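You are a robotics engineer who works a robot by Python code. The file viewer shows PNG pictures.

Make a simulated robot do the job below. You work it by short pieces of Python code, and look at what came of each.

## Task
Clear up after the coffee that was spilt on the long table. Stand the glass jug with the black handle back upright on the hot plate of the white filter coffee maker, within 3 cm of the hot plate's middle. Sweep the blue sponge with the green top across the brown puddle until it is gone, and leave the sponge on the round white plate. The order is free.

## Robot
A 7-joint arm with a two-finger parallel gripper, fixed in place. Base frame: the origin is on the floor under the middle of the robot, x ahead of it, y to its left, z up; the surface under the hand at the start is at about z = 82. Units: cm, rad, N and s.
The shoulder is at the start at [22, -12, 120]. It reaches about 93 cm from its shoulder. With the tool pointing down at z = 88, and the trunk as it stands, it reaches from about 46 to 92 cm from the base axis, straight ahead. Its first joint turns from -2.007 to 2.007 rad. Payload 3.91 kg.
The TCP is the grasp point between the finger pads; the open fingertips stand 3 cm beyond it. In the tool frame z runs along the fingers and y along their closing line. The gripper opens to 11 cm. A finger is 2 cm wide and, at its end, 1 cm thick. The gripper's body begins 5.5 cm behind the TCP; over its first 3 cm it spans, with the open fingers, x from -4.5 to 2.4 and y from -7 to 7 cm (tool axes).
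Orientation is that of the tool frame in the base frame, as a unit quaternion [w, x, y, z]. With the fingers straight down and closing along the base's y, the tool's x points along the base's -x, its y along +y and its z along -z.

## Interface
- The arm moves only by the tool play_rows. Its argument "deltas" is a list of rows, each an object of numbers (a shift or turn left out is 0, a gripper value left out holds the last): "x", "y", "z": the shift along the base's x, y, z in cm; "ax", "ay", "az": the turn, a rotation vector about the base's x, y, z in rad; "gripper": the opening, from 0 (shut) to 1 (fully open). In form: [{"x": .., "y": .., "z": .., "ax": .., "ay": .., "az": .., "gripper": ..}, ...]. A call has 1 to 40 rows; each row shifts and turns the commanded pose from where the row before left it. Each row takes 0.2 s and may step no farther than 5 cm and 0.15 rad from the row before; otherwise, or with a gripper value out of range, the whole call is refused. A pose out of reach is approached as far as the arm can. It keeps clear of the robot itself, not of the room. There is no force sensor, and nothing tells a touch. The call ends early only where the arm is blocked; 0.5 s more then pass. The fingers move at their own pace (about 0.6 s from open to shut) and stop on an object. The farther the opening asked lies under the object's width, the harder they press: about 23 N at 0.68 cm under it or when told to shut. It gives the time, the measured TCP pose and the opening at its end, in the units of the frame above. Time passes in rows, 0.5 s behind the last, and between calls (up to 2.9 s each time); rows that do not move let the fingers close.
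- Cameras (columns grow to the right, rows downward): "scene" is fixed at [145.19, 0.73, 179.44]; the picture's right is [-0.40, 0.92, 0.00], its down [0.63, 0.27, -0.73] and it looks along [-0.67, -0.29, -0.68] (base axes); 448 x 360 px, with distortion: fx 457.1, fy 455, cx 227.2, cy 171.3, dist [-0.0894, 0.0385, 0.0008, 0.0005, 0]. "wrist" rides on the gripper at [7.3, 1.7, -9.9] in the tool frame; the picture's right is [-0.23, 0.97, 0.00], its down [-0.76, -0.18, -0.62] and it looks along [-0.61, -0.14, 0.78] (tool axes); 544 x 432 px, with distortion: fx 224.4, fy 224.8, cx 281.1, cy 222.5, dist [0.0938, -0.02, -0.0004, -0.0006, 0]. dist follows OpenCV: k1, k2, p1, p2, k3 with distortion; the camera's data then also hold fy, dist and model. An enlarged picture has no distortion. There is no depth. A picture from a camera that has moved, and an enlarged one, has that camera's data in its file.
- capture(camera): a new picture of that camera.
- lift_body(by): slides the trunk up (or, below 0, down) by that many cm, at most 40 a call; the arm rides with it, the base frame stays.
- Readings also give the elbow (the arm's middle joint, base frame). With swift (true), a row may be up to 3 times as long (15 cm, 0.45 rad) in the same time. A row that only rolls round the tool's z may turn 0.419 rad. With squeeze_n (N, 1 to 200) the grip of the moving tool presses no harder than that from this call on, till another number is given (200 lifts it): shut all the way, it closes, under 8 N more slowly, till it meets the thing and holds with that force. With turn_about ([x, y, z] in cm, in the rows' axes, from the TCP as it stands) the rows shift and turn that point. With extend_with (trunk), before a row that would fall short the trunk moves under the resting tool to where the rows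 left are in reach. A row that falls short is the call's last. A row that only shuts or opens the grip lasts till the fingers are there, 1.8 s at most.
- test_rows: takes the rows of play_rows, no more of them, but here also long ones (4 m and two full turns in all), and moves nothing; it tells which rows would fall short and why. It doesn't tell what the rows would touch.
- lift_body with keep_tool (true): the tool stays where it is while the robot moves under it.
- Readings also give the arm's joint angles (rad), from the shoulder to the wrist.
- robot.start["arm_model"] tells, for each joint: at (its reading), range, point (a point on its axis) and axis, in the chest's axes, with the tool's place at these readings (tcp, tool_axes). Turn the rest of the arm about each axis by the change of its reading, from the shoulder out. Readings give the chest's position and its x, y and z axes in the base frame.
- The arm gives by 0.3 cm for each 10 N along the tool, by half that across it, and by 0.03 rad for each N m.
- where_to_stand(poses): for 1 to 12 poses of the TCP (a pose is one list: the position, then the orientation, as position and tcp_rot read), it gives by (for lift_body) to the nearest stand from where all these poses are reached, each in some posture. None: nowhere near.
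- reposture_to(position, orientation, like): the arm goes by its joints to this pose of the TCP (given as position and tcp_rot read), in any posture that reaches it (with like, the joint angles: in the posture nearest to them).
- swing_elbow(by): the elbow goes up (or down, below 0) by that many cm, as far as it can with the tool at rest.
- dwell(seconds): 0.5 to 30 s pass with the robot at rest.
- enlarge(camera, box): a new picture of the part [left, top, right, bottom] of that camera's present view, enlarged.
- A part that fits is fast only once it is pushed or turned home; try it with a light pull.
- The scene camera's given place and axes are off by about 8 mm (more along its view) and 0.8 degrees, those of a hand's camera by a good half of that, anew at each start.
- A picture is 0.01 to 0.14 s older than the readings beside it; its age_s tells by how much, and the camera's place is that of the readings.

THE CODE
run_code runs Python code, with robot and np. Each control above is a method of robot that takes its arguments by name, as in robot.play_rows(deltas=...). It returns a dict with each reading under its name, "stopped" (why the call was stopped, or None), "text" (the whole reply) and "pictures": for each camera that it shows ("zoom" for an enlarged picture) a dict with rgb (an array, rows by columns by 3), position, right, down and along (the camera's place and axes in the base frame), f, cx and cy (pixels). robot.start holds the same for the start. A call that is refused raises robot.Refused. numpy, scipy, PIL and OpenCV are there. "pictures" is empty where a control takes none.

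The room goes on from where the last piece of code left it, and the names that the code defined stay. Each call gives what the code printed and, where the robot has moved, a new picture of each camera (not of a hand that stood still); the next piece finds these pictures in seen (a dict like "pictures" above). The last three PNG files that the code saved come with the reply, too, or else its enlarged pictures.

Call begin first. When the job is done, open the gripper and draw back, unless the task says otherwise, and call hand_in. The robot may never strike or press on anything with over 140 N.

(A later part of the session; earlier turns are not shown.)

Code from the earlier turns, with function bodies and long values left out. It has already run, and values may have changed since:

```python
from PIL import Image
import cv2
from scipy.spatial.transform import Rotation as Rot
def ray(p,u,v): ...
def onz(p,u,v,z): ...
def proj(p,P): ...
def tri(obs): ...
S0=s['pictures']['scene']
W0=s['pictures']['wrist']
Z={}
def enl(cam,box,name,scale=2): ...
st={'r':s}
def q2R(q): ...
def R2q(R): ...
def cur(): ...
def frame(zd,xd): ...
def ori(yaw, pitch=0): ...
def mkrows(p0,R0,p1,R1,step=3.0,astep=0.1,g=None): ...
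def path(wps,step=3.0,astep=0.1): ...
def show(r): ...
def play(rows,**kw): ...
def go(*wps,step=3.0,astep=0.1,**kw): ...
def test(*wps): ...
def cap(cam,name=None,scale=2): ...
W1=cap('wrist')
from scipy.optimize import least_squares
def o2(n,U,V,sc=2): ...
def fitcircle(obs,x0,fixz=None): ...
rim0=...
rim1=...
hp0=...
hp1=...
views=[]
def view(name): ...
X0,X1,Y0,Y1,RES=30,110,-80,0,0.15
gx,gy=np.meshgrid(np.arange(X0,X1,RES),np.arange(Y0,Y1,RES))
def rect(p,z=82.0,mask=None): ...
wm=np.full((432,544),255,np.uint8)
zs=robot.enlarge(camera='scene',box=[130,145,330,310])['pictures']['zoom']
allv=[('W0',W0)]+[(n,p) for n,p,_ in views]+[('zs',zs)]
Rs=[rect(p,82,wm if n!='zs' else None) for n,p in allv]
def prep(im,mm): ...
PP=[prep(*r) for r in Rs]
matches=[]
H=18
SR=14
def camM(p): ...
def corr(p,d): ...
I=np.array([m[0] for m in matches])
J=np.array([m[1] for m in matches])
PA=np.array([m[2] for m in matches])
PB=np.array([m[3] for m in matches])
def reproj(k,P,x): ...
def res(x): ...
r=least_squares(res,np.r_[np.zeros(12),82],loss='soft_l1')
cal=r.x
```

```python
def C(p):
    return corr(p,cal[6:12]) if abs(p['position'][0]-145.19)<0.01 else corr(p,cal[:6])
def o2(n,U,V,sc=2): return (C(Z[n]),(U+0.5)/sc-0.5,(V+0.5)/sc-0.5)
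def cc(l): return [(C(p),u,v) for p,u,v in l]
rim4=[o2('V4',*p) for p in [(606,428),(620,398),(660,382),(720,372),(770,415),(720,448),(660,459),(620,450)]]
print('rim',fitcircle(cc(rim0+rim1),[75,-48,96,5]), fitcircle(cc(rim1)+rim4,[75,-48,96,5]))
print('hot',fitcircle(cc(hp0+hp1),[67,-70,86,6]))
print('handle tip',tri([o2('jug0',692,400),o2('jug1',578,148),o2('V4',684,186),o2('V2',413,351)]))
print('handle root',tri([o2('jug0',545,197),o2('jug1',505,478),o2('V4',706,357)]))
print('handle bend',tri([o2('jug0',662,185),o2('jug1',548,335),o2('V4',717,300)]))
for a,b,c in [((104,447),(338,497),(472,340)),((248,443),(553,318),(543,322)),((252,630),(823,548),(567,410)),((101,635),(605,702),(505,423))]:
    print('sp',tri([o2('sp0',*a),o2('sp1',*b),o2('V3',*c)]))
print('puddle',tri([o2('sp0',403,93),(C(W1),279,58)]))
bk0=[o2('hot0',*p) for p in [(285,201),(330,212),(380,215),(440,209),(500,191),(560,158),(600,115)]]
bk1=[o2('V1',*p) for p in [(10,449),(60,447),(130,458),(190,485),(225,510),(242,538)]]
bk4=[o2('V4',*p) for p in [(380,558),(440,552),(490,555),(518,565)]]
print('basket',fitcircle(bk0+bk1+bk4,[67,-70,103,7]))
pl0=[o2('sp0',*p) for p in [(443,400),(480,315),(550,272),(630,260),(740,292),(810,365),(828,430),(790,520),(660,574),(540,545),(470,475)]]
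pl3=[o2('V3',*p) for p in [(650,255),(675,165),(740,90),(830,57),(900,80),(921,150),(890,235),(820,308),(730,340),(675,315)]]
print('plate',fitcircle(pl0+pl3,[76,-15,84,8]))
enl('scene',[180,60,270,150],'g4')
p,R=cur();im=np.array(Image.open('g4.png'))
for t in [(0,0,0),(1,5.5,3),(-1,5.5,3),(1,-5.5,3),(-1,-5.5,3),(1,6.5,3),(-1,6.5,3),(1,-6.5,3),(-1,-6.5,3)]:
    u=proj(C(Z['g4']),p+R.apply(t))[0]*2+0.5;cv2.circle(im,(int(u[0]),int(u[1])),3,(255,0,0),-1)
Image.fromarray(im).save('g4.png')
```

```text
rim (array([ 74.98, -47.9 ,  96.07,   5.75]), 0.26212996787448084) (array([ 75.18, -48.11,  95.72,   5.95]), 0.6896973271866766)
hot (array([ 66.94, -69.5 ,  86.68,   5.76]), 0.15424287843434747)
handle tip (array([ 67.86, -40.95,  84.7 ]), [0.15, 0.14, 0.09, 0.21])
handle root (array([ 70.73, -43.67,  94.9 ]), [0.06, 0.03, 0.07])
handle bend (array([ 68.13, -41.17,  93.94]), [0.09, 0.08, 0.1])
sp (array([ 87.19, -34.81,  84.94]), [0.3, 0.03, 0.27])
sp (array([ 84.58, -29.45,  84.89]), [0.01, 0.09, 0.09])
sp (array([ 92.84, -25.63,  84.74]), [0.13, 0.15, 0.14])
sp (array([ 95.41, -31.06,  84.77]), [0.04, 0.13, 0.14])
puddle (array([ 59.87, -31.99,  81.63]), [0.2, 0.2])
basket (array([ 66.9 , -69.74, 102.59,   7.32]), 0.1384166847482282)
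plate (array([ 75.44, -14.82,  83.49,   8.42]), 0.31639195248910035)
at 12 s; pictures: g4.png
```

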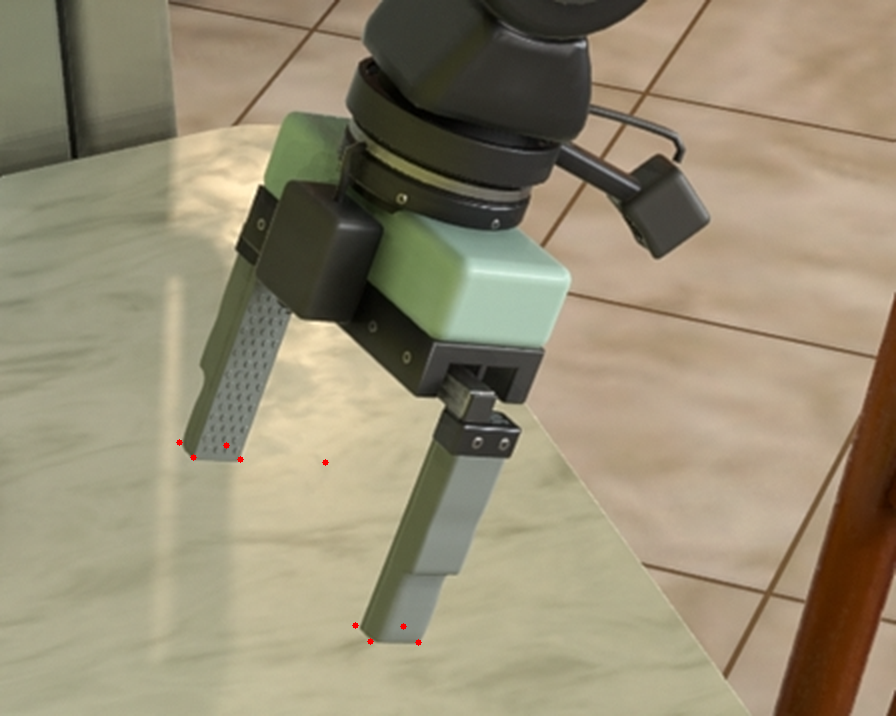

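```python
test(([52,-36,120],ori(0,0)),([47,-26,126],ori(80,0)))
go(([52,-36,120],ori(0,0)),([47,-26,126],ori(80,0)),step=4,astep=0.13); view('V5')
enl('scene',[255,80,400,230],'ch0')
```

```text
every row is in reach
t 15.9 pos [46.97, -26.0, 126.08] rot [0.0, -0.643, 0.766, 0.001] grip 11.01 stopped None
  q [0.813, -0.194, 0.262, 2.217, 0.058, 1.115, -1.979] elbow [20.23, -8.69, 158.14] chest [22.05, 0.02, 120.07]
at 16 s; pictures: scene, wrist, V5.png, ch0.png
```

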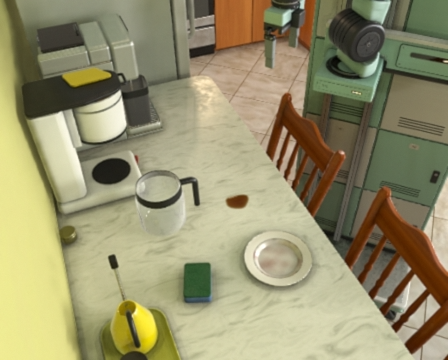

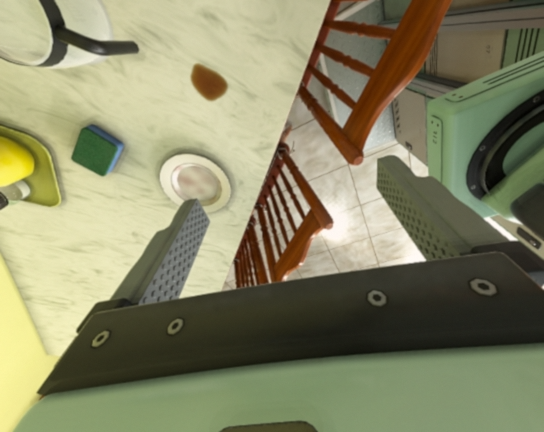

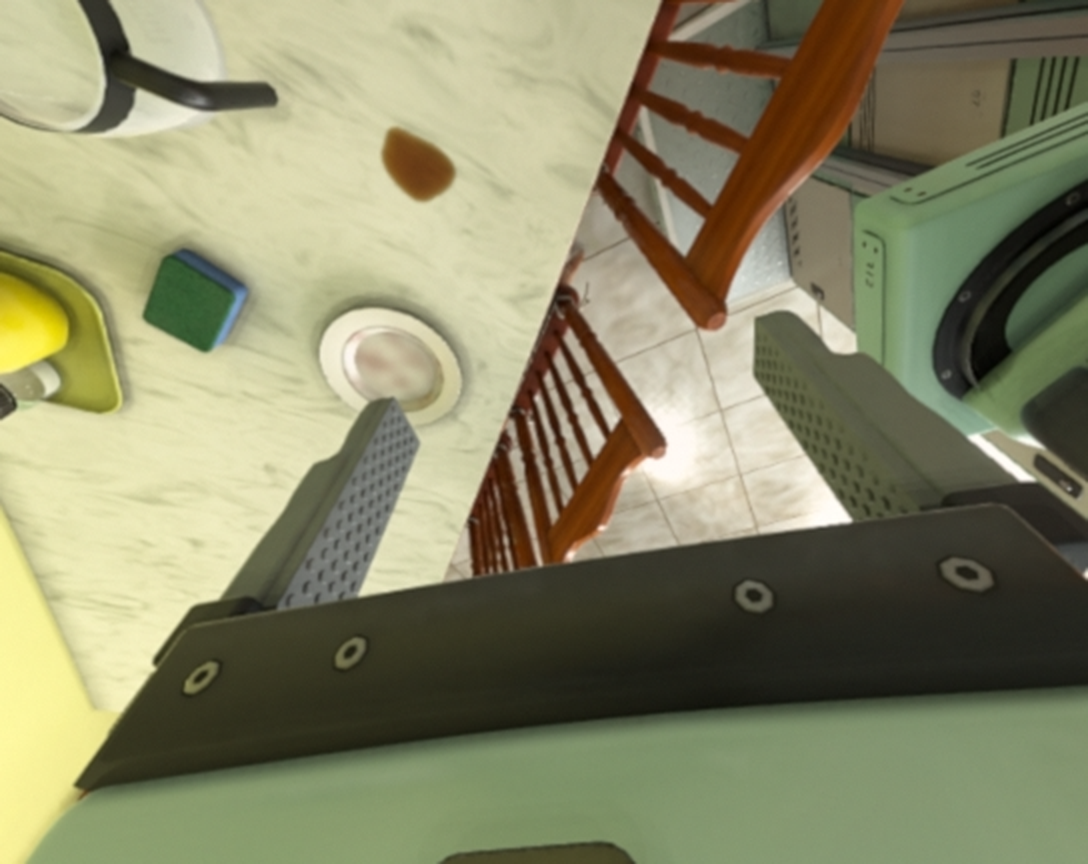

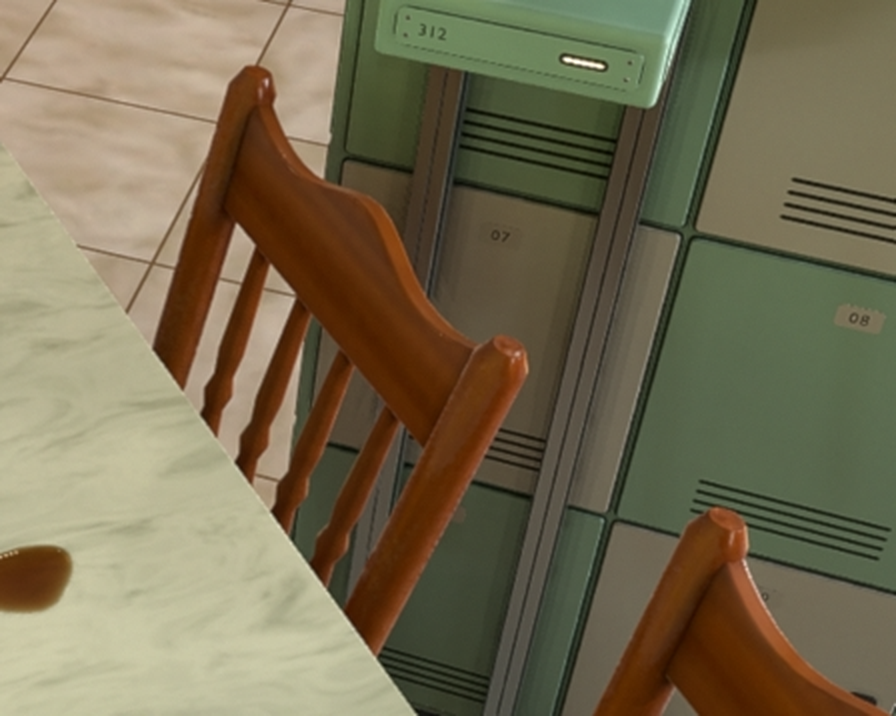

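```python
ang=np.radians(-44.2);N=np.array([np.cos(ang),np.sin(ang),0]);U=np.array([-N[1],N[0],0]);EZ=np.array([0,0,1.])
def nu(P): return np.array([P@N,P@U,P[2]])
def B(n,u,z): return n*N+u*U+z*EZ
X,e=tri([o2('ch0',506,344),o2('V5',715,321)]);print('post',X,nu(X),e)
X,e=tri([o2('ch0',726,519),o2('V5',659,452)]);print('post2',X,nu(X),e)
print('edge',nu(onz(*o2('ch0',0,142),81.9)),nu(onz(*o2('ch0',415,712),81.9)))
JC=np.array([74.98,-47.9,81.9]);HP=np.array([66.92,-69.6,86.68])
print('jug',nu(JC),'hot',nu(HP))
ht=np.array([67.86,-40.95,84.7]);hb=np.array([68.13,-41.17,93.94])
print(nu(ht),nu(hb))
def onplane(o_,P0,n):
    o,r=ray(*o_);return o+r*((P0-o)@n)/(r@n)
for p in [(545,197),(570,190),(600,181),(630,176),(655,181),(670,205),(674,240),(683,320),(692,400)]:
    X=onplane(o2('jug0',*p),hb,U);print(p,nu(X)-nu(JC)*[1,1,0])
print('machine front', nu(onz(*o2('hot0',640,262),86)), nu(onz(*o2('hot0',730,490),86)))
print('side',nu(onz(*o2('hot0',160,708),82)),nu(onz(*o2('hot0',660,572),82)))
print('switch',nu(tri([o2('hot0',677,293),o2('hot1',280,178)])[0]))
print('kettle', nu(tri([(C(S0),112.5,261),o2('V3',365,592)])[0]))
for pit in (70,80,90):
    test((B(68,17.8,110),ori(-44.2,45)),(B(70,17.8,94.3),ori(-44.2,pit)),(B(77.5,17.8,94.3),ori(-44.2,pit)),(B(71,17.8,100),ori(-44.2,pit)),(B(71,-3.2,100),ori(-44.2,pit)),(B(87,-3.2,100),ori(-44.2,pit)))
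```

```text
post [37.17 -8.61 90.21] [32.65 19.74 90.21] [0.06, 0.06]
post2 [47.3   6.48 89.93] [29.4  37.62 89.93] [0.03, 0.03]
edge [ 48.33 -23.76  81.9 ] [48.78 37.55 81.9 ]
jug [87.15 17.93 81.9 ] hot [96.5  -3.24 86.68]
[77.2  17.95 84.7 ] [77.55 17.98 93.94]
(545, 197) [-5.96  0.05 94.96]
(570, 190) [-6.73  0.05 94.94]
(600, 181) [-7.66  0.05 94.95]
(630, 176) [-8.59  0.05 94.8 ]
(655, 181) [-9.34  0.05 94.31]
(670, 205) [-9.74  0.05 93.15]
(674, 240) [-9.77  0.05 91.66]
(683, 320) [-9.84  0.05 88.16]
(692, 400) [-9.92  0.05 84.52]
machine front [ 88.74 -10.24  86.  ] [88.87  5.32 86.  ]
side [112.51   4.15  82.  ] [92.25  4.71 82.  ]
switch [87.71 -8.17 85.54]
kettle [101.85  41.28  99.53]
every row is in reach
every row is in reach
every row is in reach
at 16 s; pictures: scene, wrist
```

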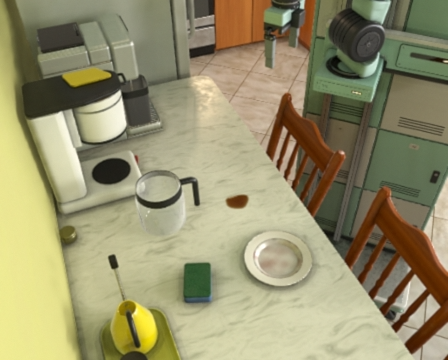

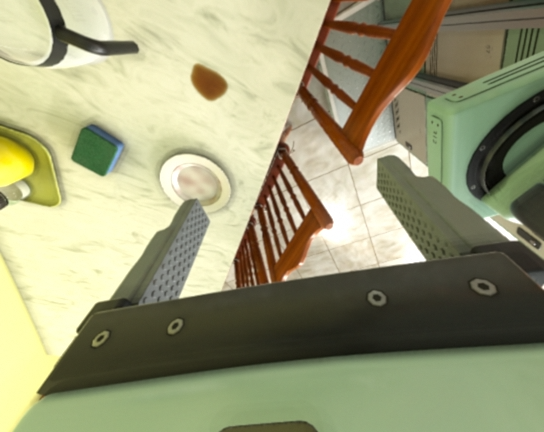

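```python
go(([54,-38,118],ori(-10,10)),(B(72,0,106),ori(-44.2,45)),(B(78,-3.2,98),ori(-44.2,68)),step=4,astep=0.13); view('V6')
enl('wrist',[150,20,420,290],'bk6')
```

```text
t 21.1 pos [53.62, -56.49, 97.82] rot [0.518, 0.312, 0.769, -0.209] grip 11.01 stopped None
  q [1.682, 1.152, 0.707, 2.227, -0.216, -1.047, -0.703] elbow [20.31, -48.16, 132.95] chest [22.08, -0.32, 120.09]
at 21 s; pictures: scene, wrist, V6.png, bk6.png
```

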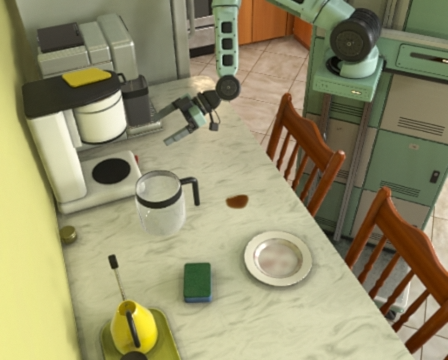

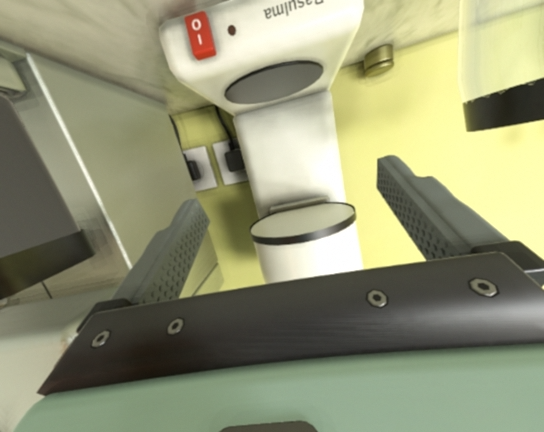

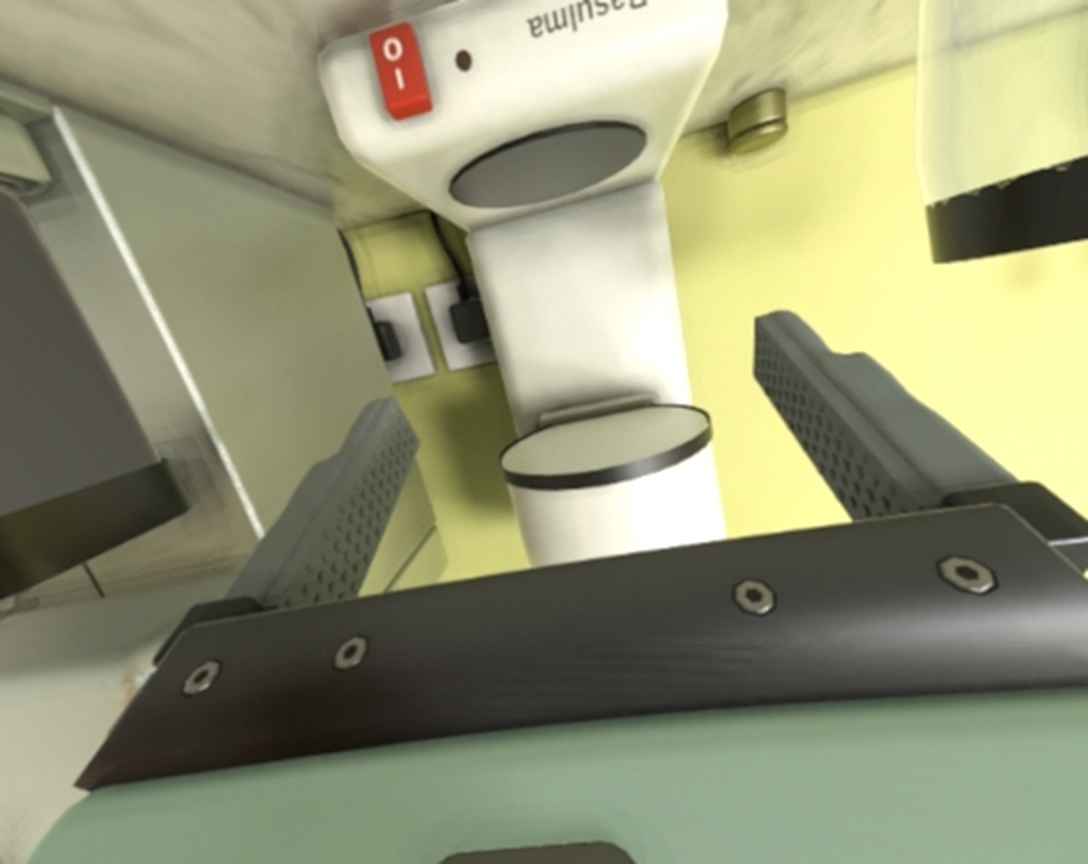

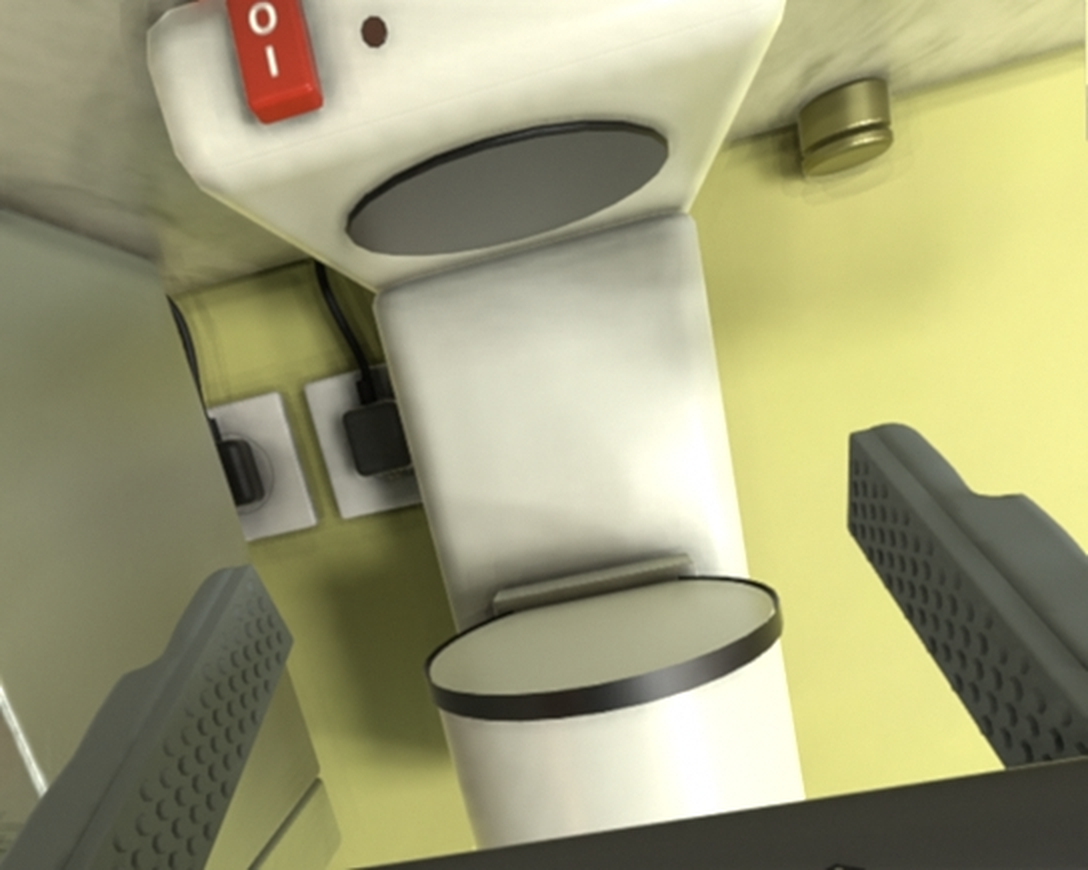

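```python
def circ_px(n,c,r,z):
    t=np.linspace(0,2*np.pi,720);return proj(C(Z[n]),np.c_[c[0]+r*np.cos(t),c[1]+r*np.sin(t),np.full(720,z)])*2+0.5
def fitc(obs,x0):
    def res(x):
        o=[]
        for n,pts in obs:
            px=circ_px(n,x[:2],x[3],x[2]);sc=np.linalg.norm(x[:3]-Z[n]['position'])/Z[n]['f']/2
            for p in pts:
                d=np.linalg.norm(px-p,axis=1);k=d.argmin();t=px[(k+1)%720]-px[k-1];t/=np.linalg.norm(t);v=p-px[k]
                o.append((t[0]*v[1]-t[1]*v[0])*sc)
        return o
    r=least_squares(res,x0,diff_step=1e-4);return r.x,np.abs(r.fun).max()
print('basket',fitc([('bk6',[(426,672),(445,692),(520,697),(600,685),(680,664),(750,633),(779,605),(750,580),(690,576),(480,621),(445,641)]),('hot0',[(285,201),(330,212),(380,215),(440,209),(500,191),(560,158),(600,115)])],[66.9,-69.7,102.6,7.3]))
print('hot',fitc([('bk6',[(348,232),(370,251),(420,254),(520,241),(600,211),(650,180),(668,155),(645,133),(590,127),(520,137),(440,163),(380,195)]),('hot0',[(358,418),(380,365),(440,323),(520,308),(595,325),(636,380),(615,436),(550,479),(470,492),(390,468)])],[66.9,-69.7,86.6,5.8]))
print('rim',fitc([('V6',[(936,262),(980,259),(1040,251),(1085,244)]),('jug0',[(360,90),(250,114),(175,168),(142,250),(170,322),(240,360),(320,371),(420,352),(500,305),(545,225),(510,140),(440,101)]),('jug1',[(420,502),(330,513),(255,557),(540,519),(620,585),(662,680),(620,770),(550,812),(470,823),(370,808),(290,768)])],[75,-47.9,96,5.8]))
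RG=ori(-44.2,88)
go((B(70,-3.2,99),ori(-44.2,75)),(B(70,17.97,96),RG),(B(71,17.97,94.4),RG),step=3); view('V7')
enl('scene',[150,140,260,230],'g7')
```

```text
basket (array([ 66.94, -69.62, 102.55,   7.23]), np.float64(0.12324256134904014))
hot (array([ 66.88, -69.56,  86.73,   5.69]), np.float64(0.13810930795795837))
rim (array([ 74.98, -47.9 ,  96.08,   5.77]), np.float64(0.24494611728859264))
t 24.2 pos [63.54, -36.78, 94.53] rot [0.643, 0.273, 0.665, -0.262] grip 11.01 stopped None
  q [1.251, 1.627, 0.757, 2.262, -0.372, -1.911, -0.965] elbow [36.3, -47.13, 115.08] chest [22.16, -0.18, 119.82]
at 24 s; pictures: scene, wrist, V7.png, g7.png
```

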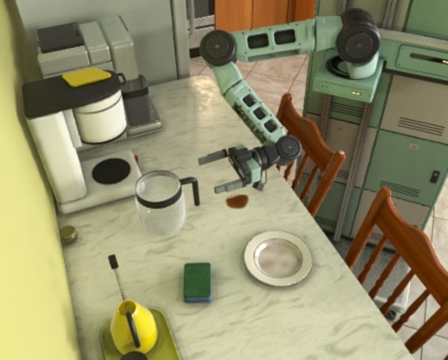

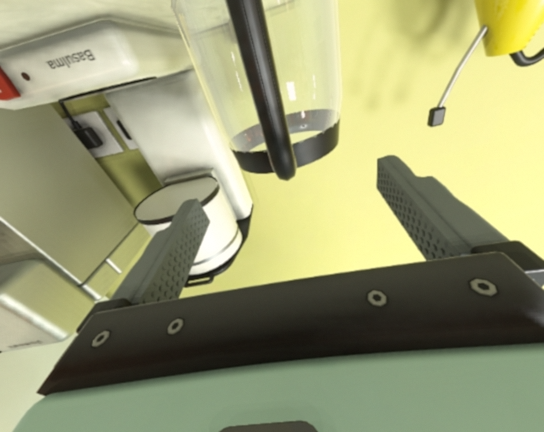

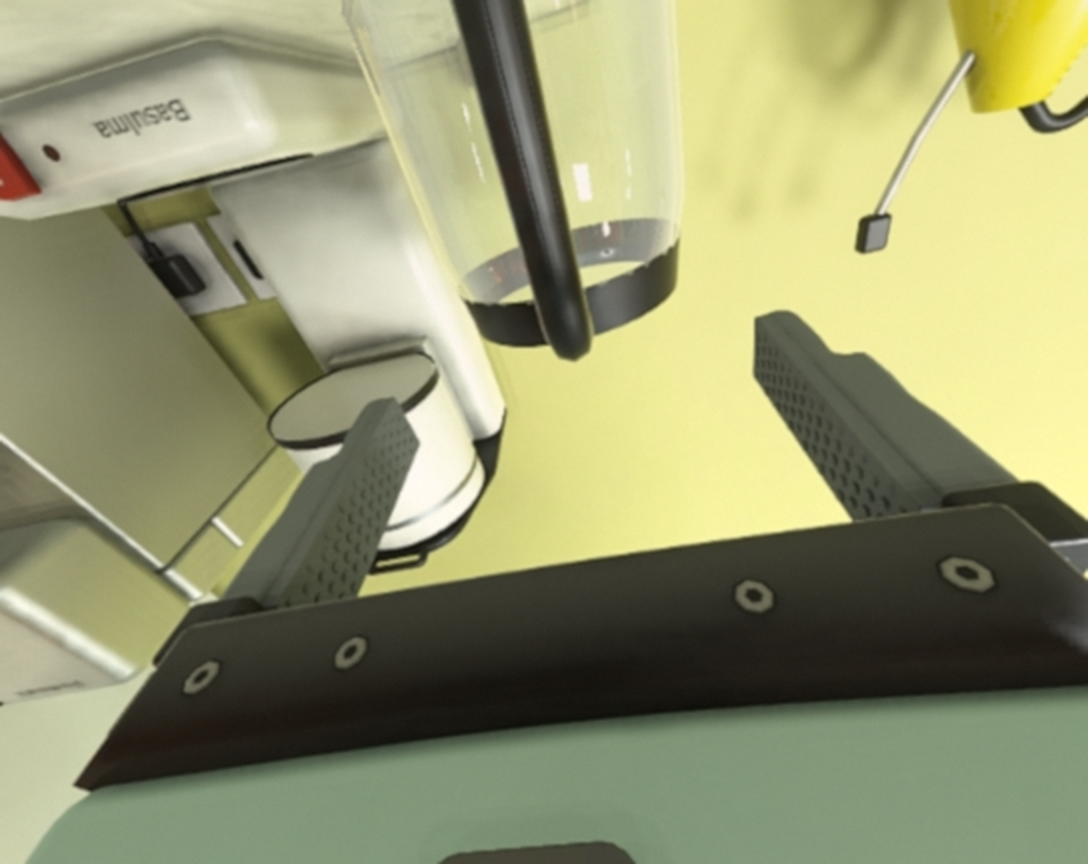

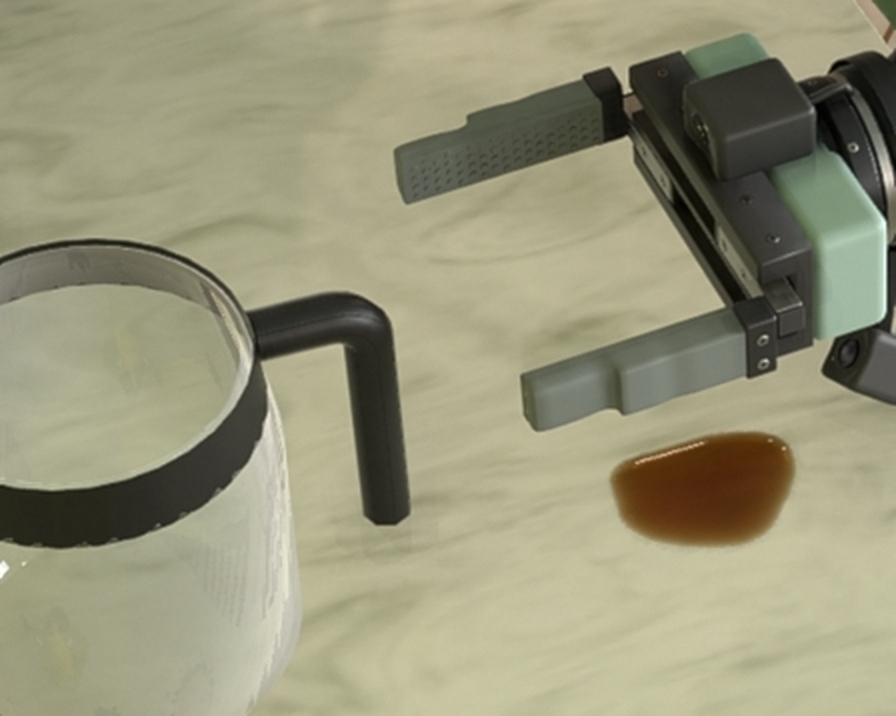

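```python
play([{'gripper':0.4},{},{}])
go((B(77.6,17.97,94.35),RG),step=1.2)
print(nu(cur()[0]))
enl('scene',[150,150,240,222],'g8'); view('V8')
def tipdraw(n,w):
    p,R=cur();im=np.array(Image.open(n+'.png'))
    for t in [(0,0,0),(1,w/2,3),(-1,w/2,3),(1,-w/2,3),(-1,-w/2,3)]:
        u=proj(C(Z[n]),p+R.apply(t))[0]*2+0.5;cv2.circle(im,(int(u[0]),int(u[1])),3,(255,0,0),-1)
    for P in [B(87.15-r_,17.97,z_) for r_,z_ in [(6,94.95),(7,94.95),(8,94.95),(9.34,94.3),(9.75,93),(9.8,90)]]:
        u=proj(C(Z[n]),P)[0]*2+0.5;cv2.circle(im,(int(u[0]),int(u[1])),3,(0,255,255),-1)
    Image.fromarray(im).save(n+'.png')
tipdraw('g8',st['r']['grip_width']);tipdraw('V8',st['r']['grip_width'])
```

```text
t 25.7 pos [63.44, -36.73, 94.53] rot [0.643, 0.274, 0.665, -0.263] grip 4.38 stopped None
  q [1.251, 1.625, 0.756, 2.262, -0.372, -1.909, -0.963] elbow [36.49, -47.16, 115.05] chest [22.17, -0.19, 119.82]
t 27.4 pos [68.16, -41.19, 94.24] rot [0.646, 0.268, 0.665, -0.262] grip 4.38 stopped None
  q [1.25, 1.597, 0.796, 2.089, -0.332, -1.721, -0.923] elbow [36.7, -47.32, 116.31] chest [22.22, -0.17, 120.01]
[77.58 17.99 94.24]
at 27 s; pictures: scene, wrist, g8.png, V8.png
```

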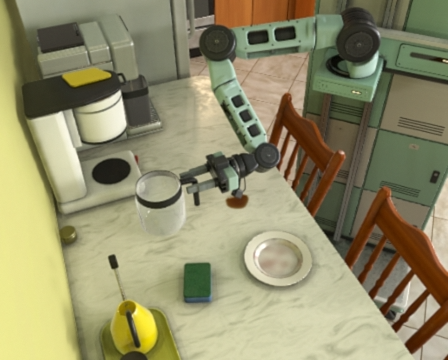

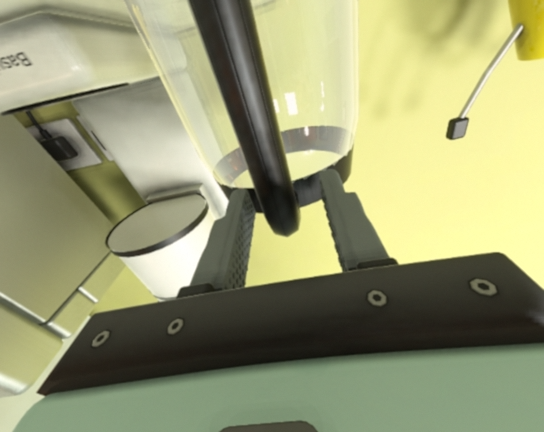

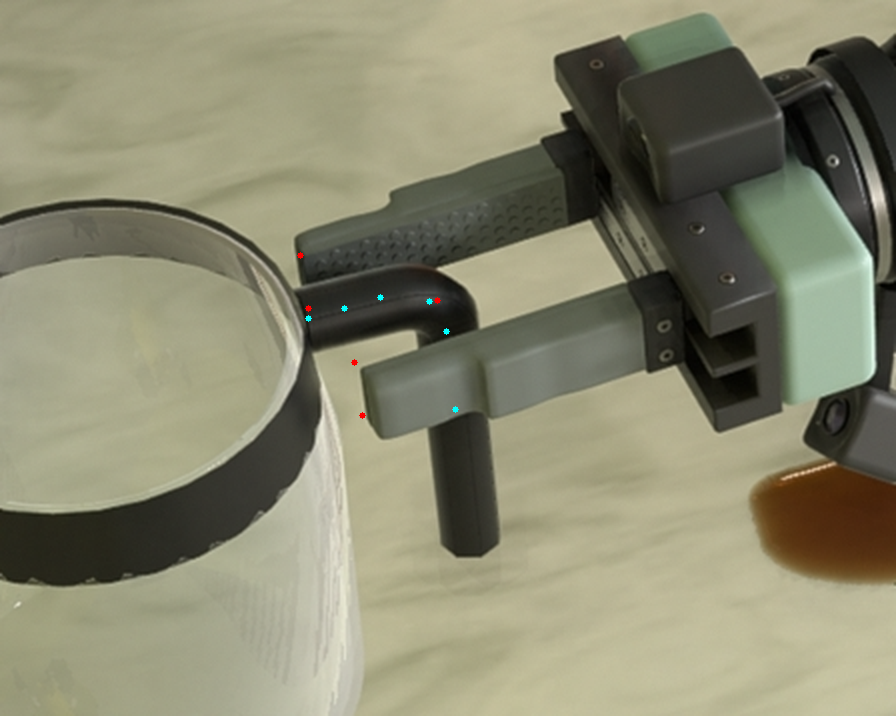

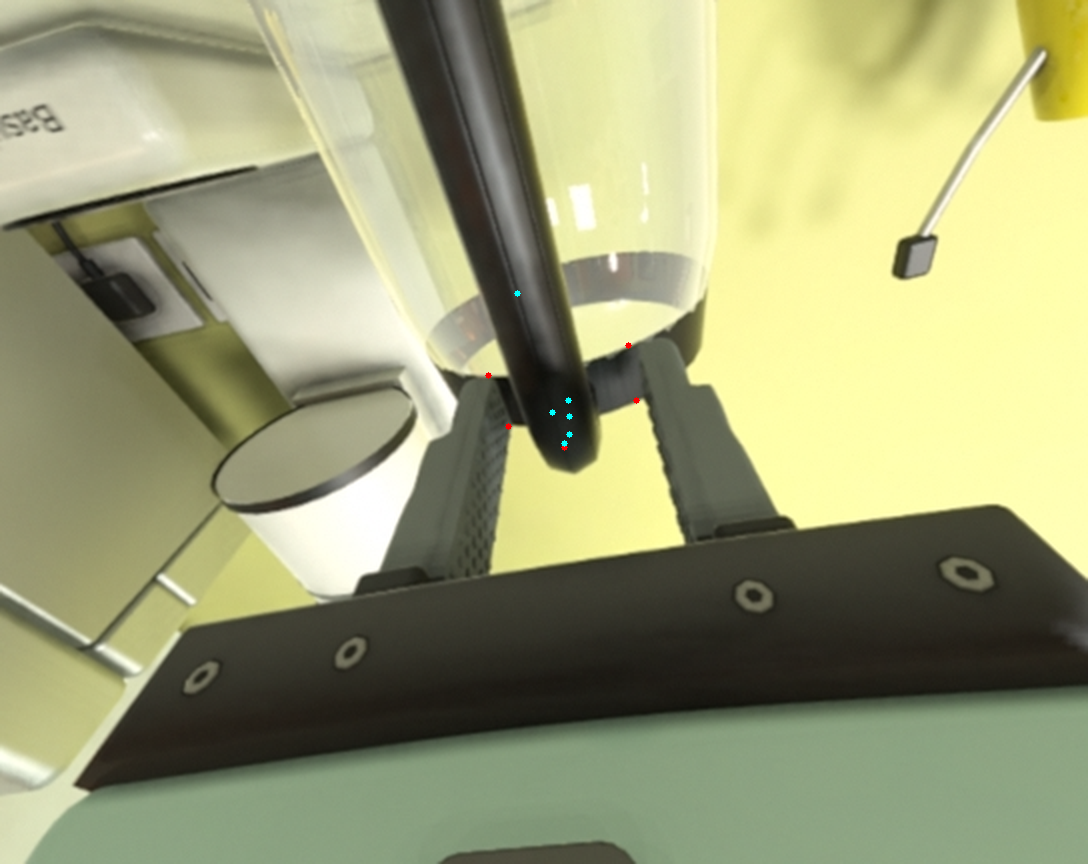

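```python
d=0.2*N+0.25*EZ
play([{'x':d[0],'y':d[1],'z':d[2]},{},{}])
play([{'gripper':0.22},{},{'gripper':0.0},{},{},{}])
G0=cur();print(nu(G0[0]))
enl('scene',[120,150,230,240],'g9');view('V9')
play([{'z':0.3}]*5+[{}]*3)
print(nu(cur()[0]))
enl('scene',[120,150,230,240],'g10');view('V10')
```

```text
t 28.1 pos [68.4, -41.35, 94.63] rot [0.646, 0.268, 0.665, -0.262] grip 4.38 stopped None
  q [1.25, 1.592, 0.803, 2.089, -0.325, -1.714, -0.923] elbow [36.25, -47.2, 116.93] chest [22.22, -0.17, 120.01]
t 30.1 pos [68.39, -41.33, 94.47] rot [0.644, 0.269, 0.667, -0.261] grip 1.81 stopped None
  q [1.251, 1.59, 0.803, 2.091, -0.321, -1.712, -0.923] elbow [36.25, -47.2, 116.93] chest [22.21, -0.17, 120.01]
[77.84 18.05 94.47]
t 31.8 pos [68.24, -41.41, 96.07] rot [0.642, 0.269, 0.669, -0.261] grip 1.81 stopped None
  q [1.267, 1.557, 0.834, 2.128, -0.291, -1.705, -0.946] elbow [35.85, -47.6, 117.78] chest [22.19, -0.1, 119.81]
[77.79 17.89 96.07]
at 32 s; pictures: scene, wrist, V9.png, g10.png, V10.png
```

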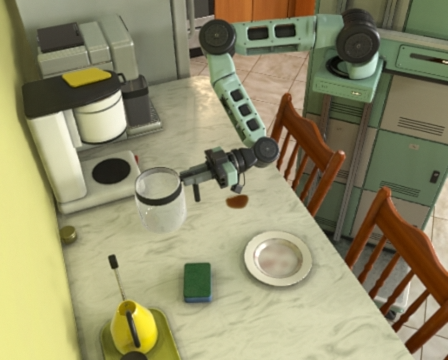

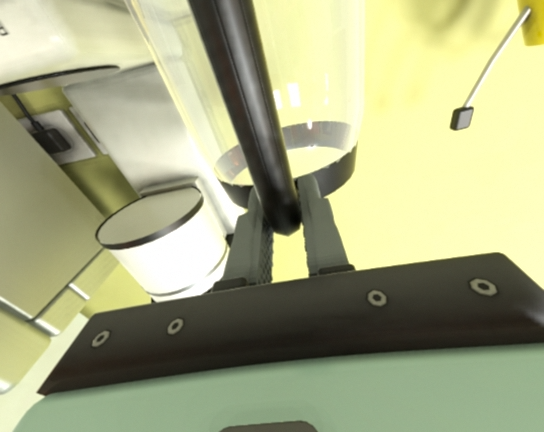

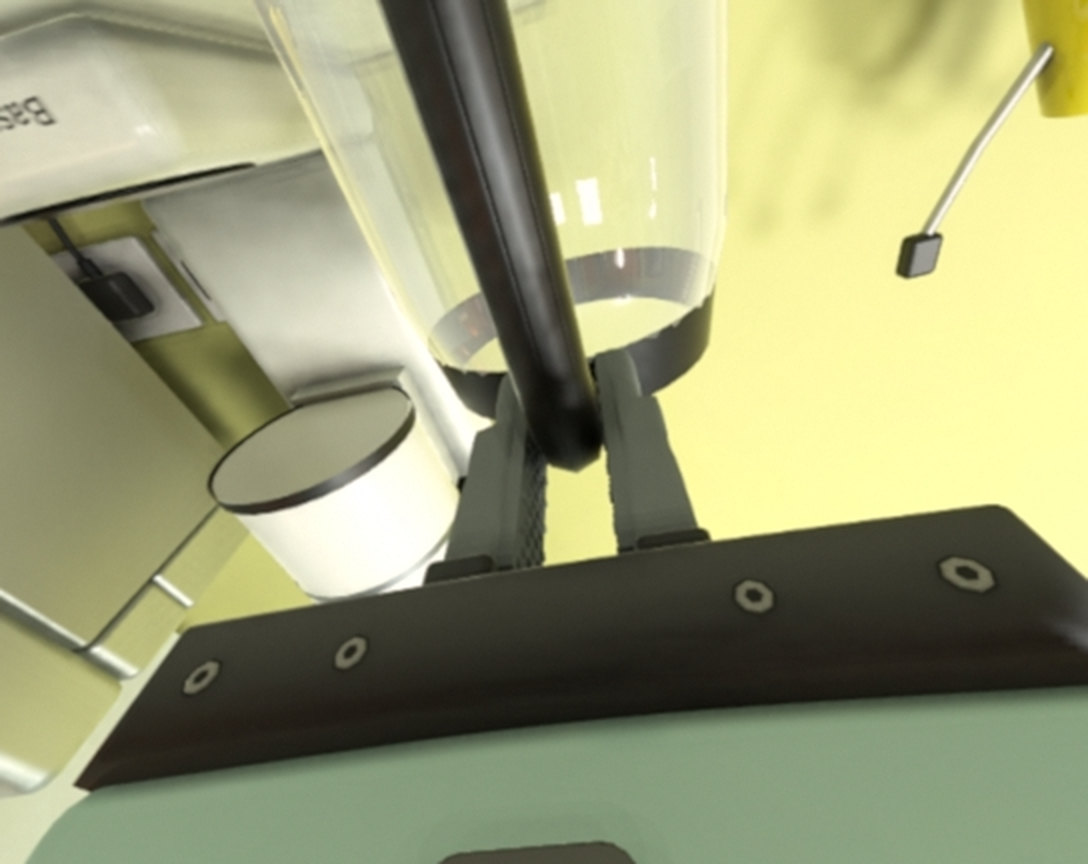

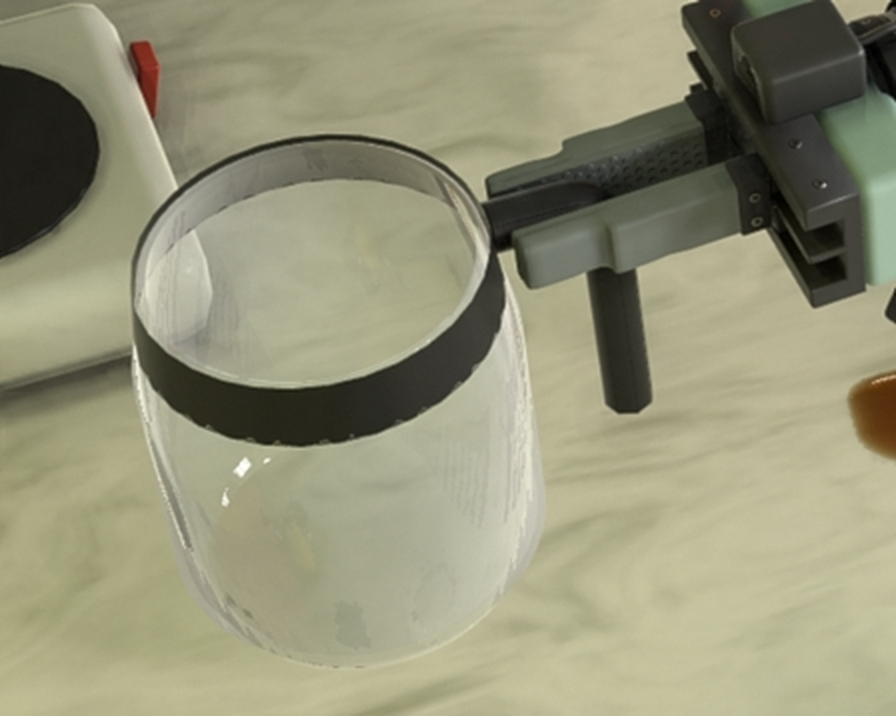

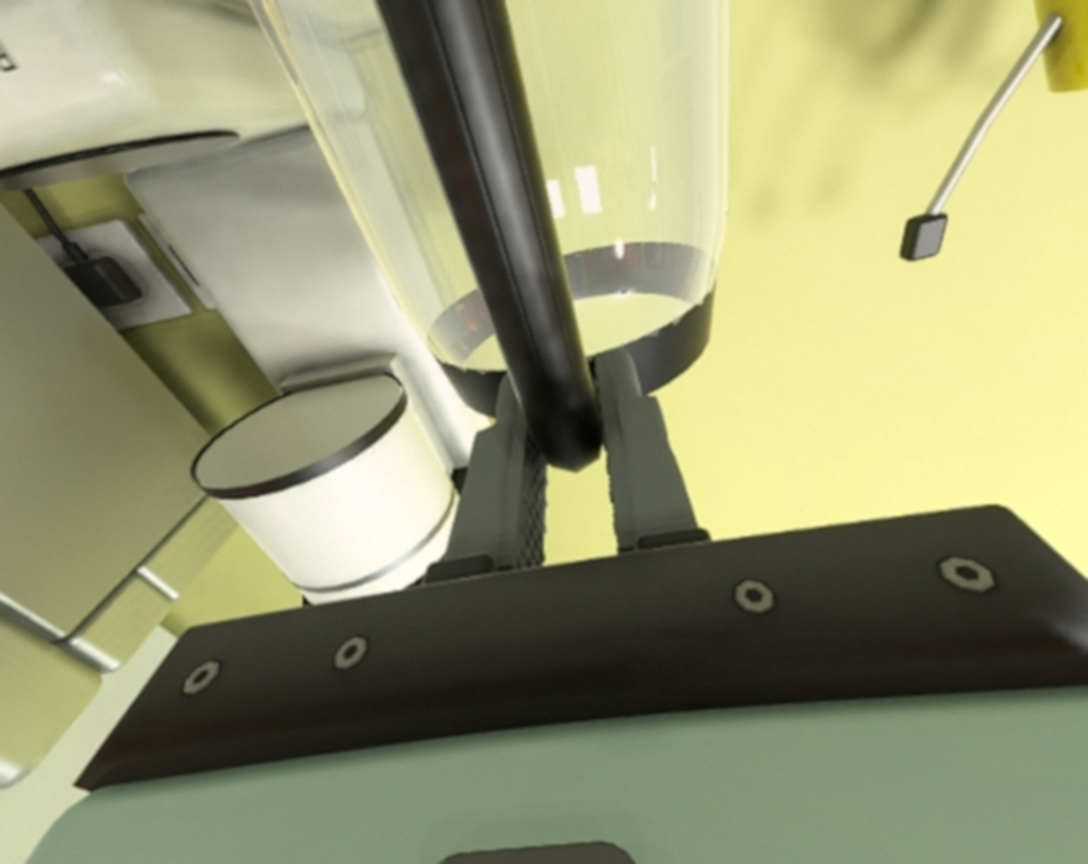

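```python
RC=ori(-44.2,89.2)
w=[(B(75,17.9,100.2),RC),(B(72,12,100.2),RC),(B(72,-3.25,100.2),RC)]
test(*w,(B(87.2,-3.25,100.2),RC))
play(path(w,step=1.2)+[{}]*2)
print(nu(cur()[0]))
enl('scene',[70,100,210,212],'g11');view('V11')
```

```text
every row is in reach
t 37.8 pos [49.63, -52.54, 100.24] rot [0.651, 0.268, 0.658, -0.266] grip 1.81 stopped None
  q [1.707, 1.255, 0.565, 2.356, -0.613, -1.55, -0.667] elbow [19.12, -49.11, 128.66] chest [22.16, -0.1, 119.65]
[ 72.21  -3.07 100.24]
at 38 s; pictures: scene, wrist, g11.png, V11.png
```

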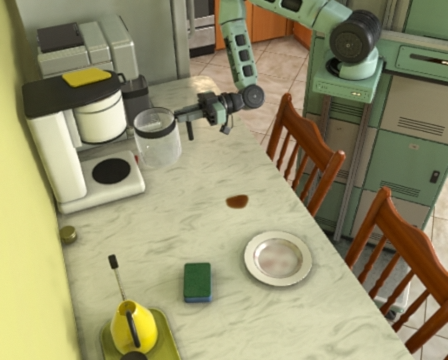

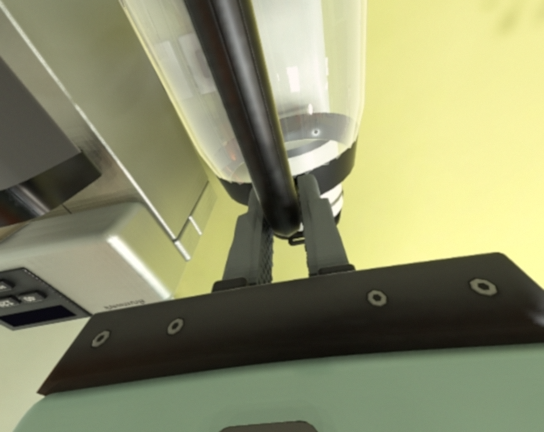

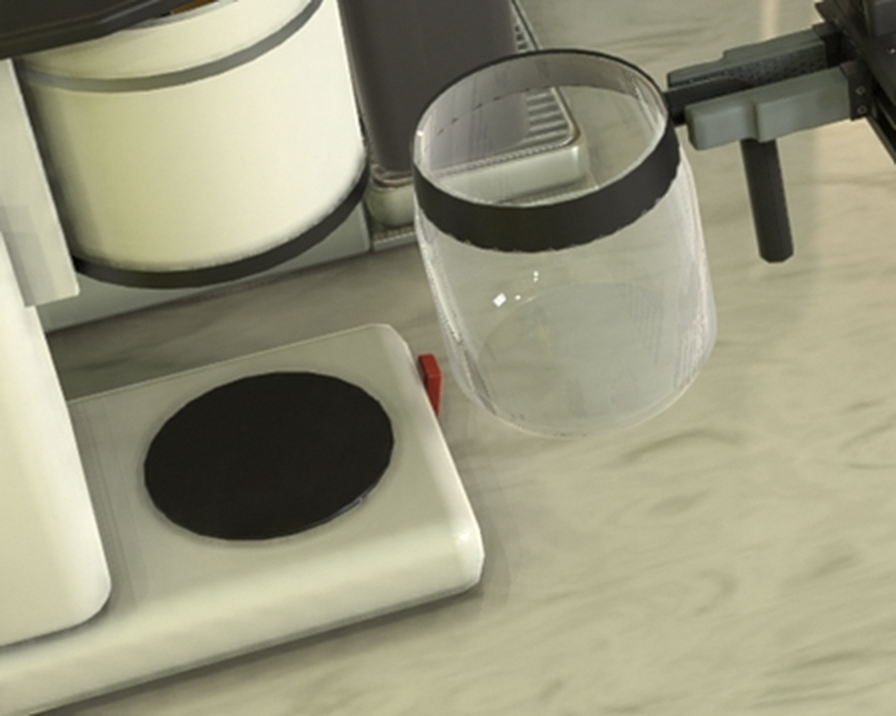

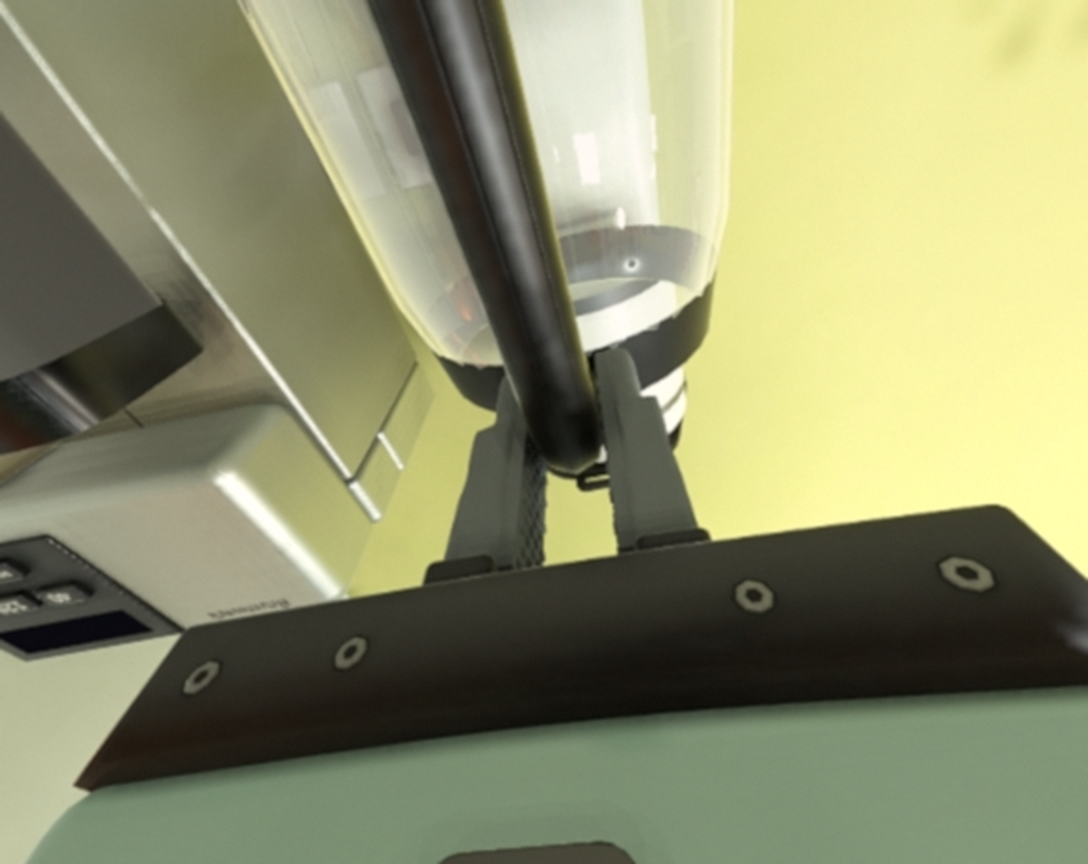

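```python
pn=cap('wrist','V12')
def bandrow(p,col=322):
    g=p['rgb'].astype(float).mean(2)[:,col-4:col+5].mean(1)
    d=-(g[2:]-g[:-2]);lo,hi=85,135
    k=lo+np.argmax(d[lo:hi]);a,b,c=d[k-1:k+2]
    return k+1+0.5*(a-c)/(a-2*b+c)
for n in ['V9','V10','V11','V12']: print(n,bandrow(Z[n]))
# model of the jug in the tool frame at the grasp
Wc=C(Z['V9'])
zb=onplane((Wc,322,bandrow(Z['V9'])),B(87.15+5.6,0,0),N);print('band lower edge',nu(zb))
piv=B(87.15-8.2,17.97,94.7)
def jugpts(P,th): return piv+Rot.from_rotvec(U*np.radians(th)).apply(np.atleast_2d(P)-piv)
ths=np.arange(-2,16,1.);rowsm=[]
for th in ths:
    t=np.linspace(-1,1,400);P=JC*[1,1,0]+5.65*(np.outer(np.cos(t),N)+np.outer(np.sin(t),U))+EZ*zb[2]
    uv=proj(Wc,jugpts(P,th));o=np.argsort(uv[:,0]);rowsm.append(np.interp(322,uv[o,0],uv[o,1]))
rowsm=np.array(rowsm);rowsm+=bandrow(Z['V9'])-rowsm[2];print(rowsm)
def tilt(p): return float(np.interp(-bandrow(p),-rowsm,ths))
for n in ['V9','V10','V11','V12']: print(n,tilt(Z[n]))
def jugnow(P,th):
    p,R=cur();return p+(R*G0[1].inv()).apply(jugpts(P,th)-G0[0])
tt=np.linspace(0,2*np.pi,48)
def ring(r,z): return JC*[1,1,0]+r*(np.outer(np.cos(tt),N)+np.outer(np.sin(tt),U))+EZ*z
def jugdraw(n,th):
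    im=np.array(Image.open(n+'.png'))
    for P in (ring(5.77,96.08),ring(5.6,81.9),np.array([B(87.15-9.92,17.97,84.52)])):
        for u in proj(C(Z[n]),jugnow(P,th))*2+0.5: cv2.circle(im,(int(u[0]),int(u[1])),2,(255,0,0),-1)
    Image.fromarray(im).save(n+'_d.png')
    a=jugnow(ring(5.77,96.08),th);b=jugnow(ring(5.6,81.9),th)
    print('rim z',a[:,2].min(),a[:,2].max(),'bottom z',b[:,2].min(),b[:,2].max(),'bottom centre',nu(b[:-1].mean(0)))
jugdraw('g11',tilt(Z['V11']))
```

```text
V9 123.10504201680672
V10 120.59014810045075
V11 112.05668257756564
V12 112.10660031430068
band lower edge [92.75 22.18 93.92]
[127.65 125.39 123.11 120.81 118.5  116.17 113.82 111.46 109.08 106.68
 104.26 101.82  99.36  96.87  94.36  91.83  89.28  86.69]
V9 0.0
V10 1.0944774392169723
V11 4.747526586724789
V12 4.726400618705311
rim z 101.05469848217709 101.73124588324056 bottom z 86.90910135911865 87.56571582115599 bottom centre [80.74 -3.23 87.24]
at 38 s; pictures: V12.png, g11_d.png
```

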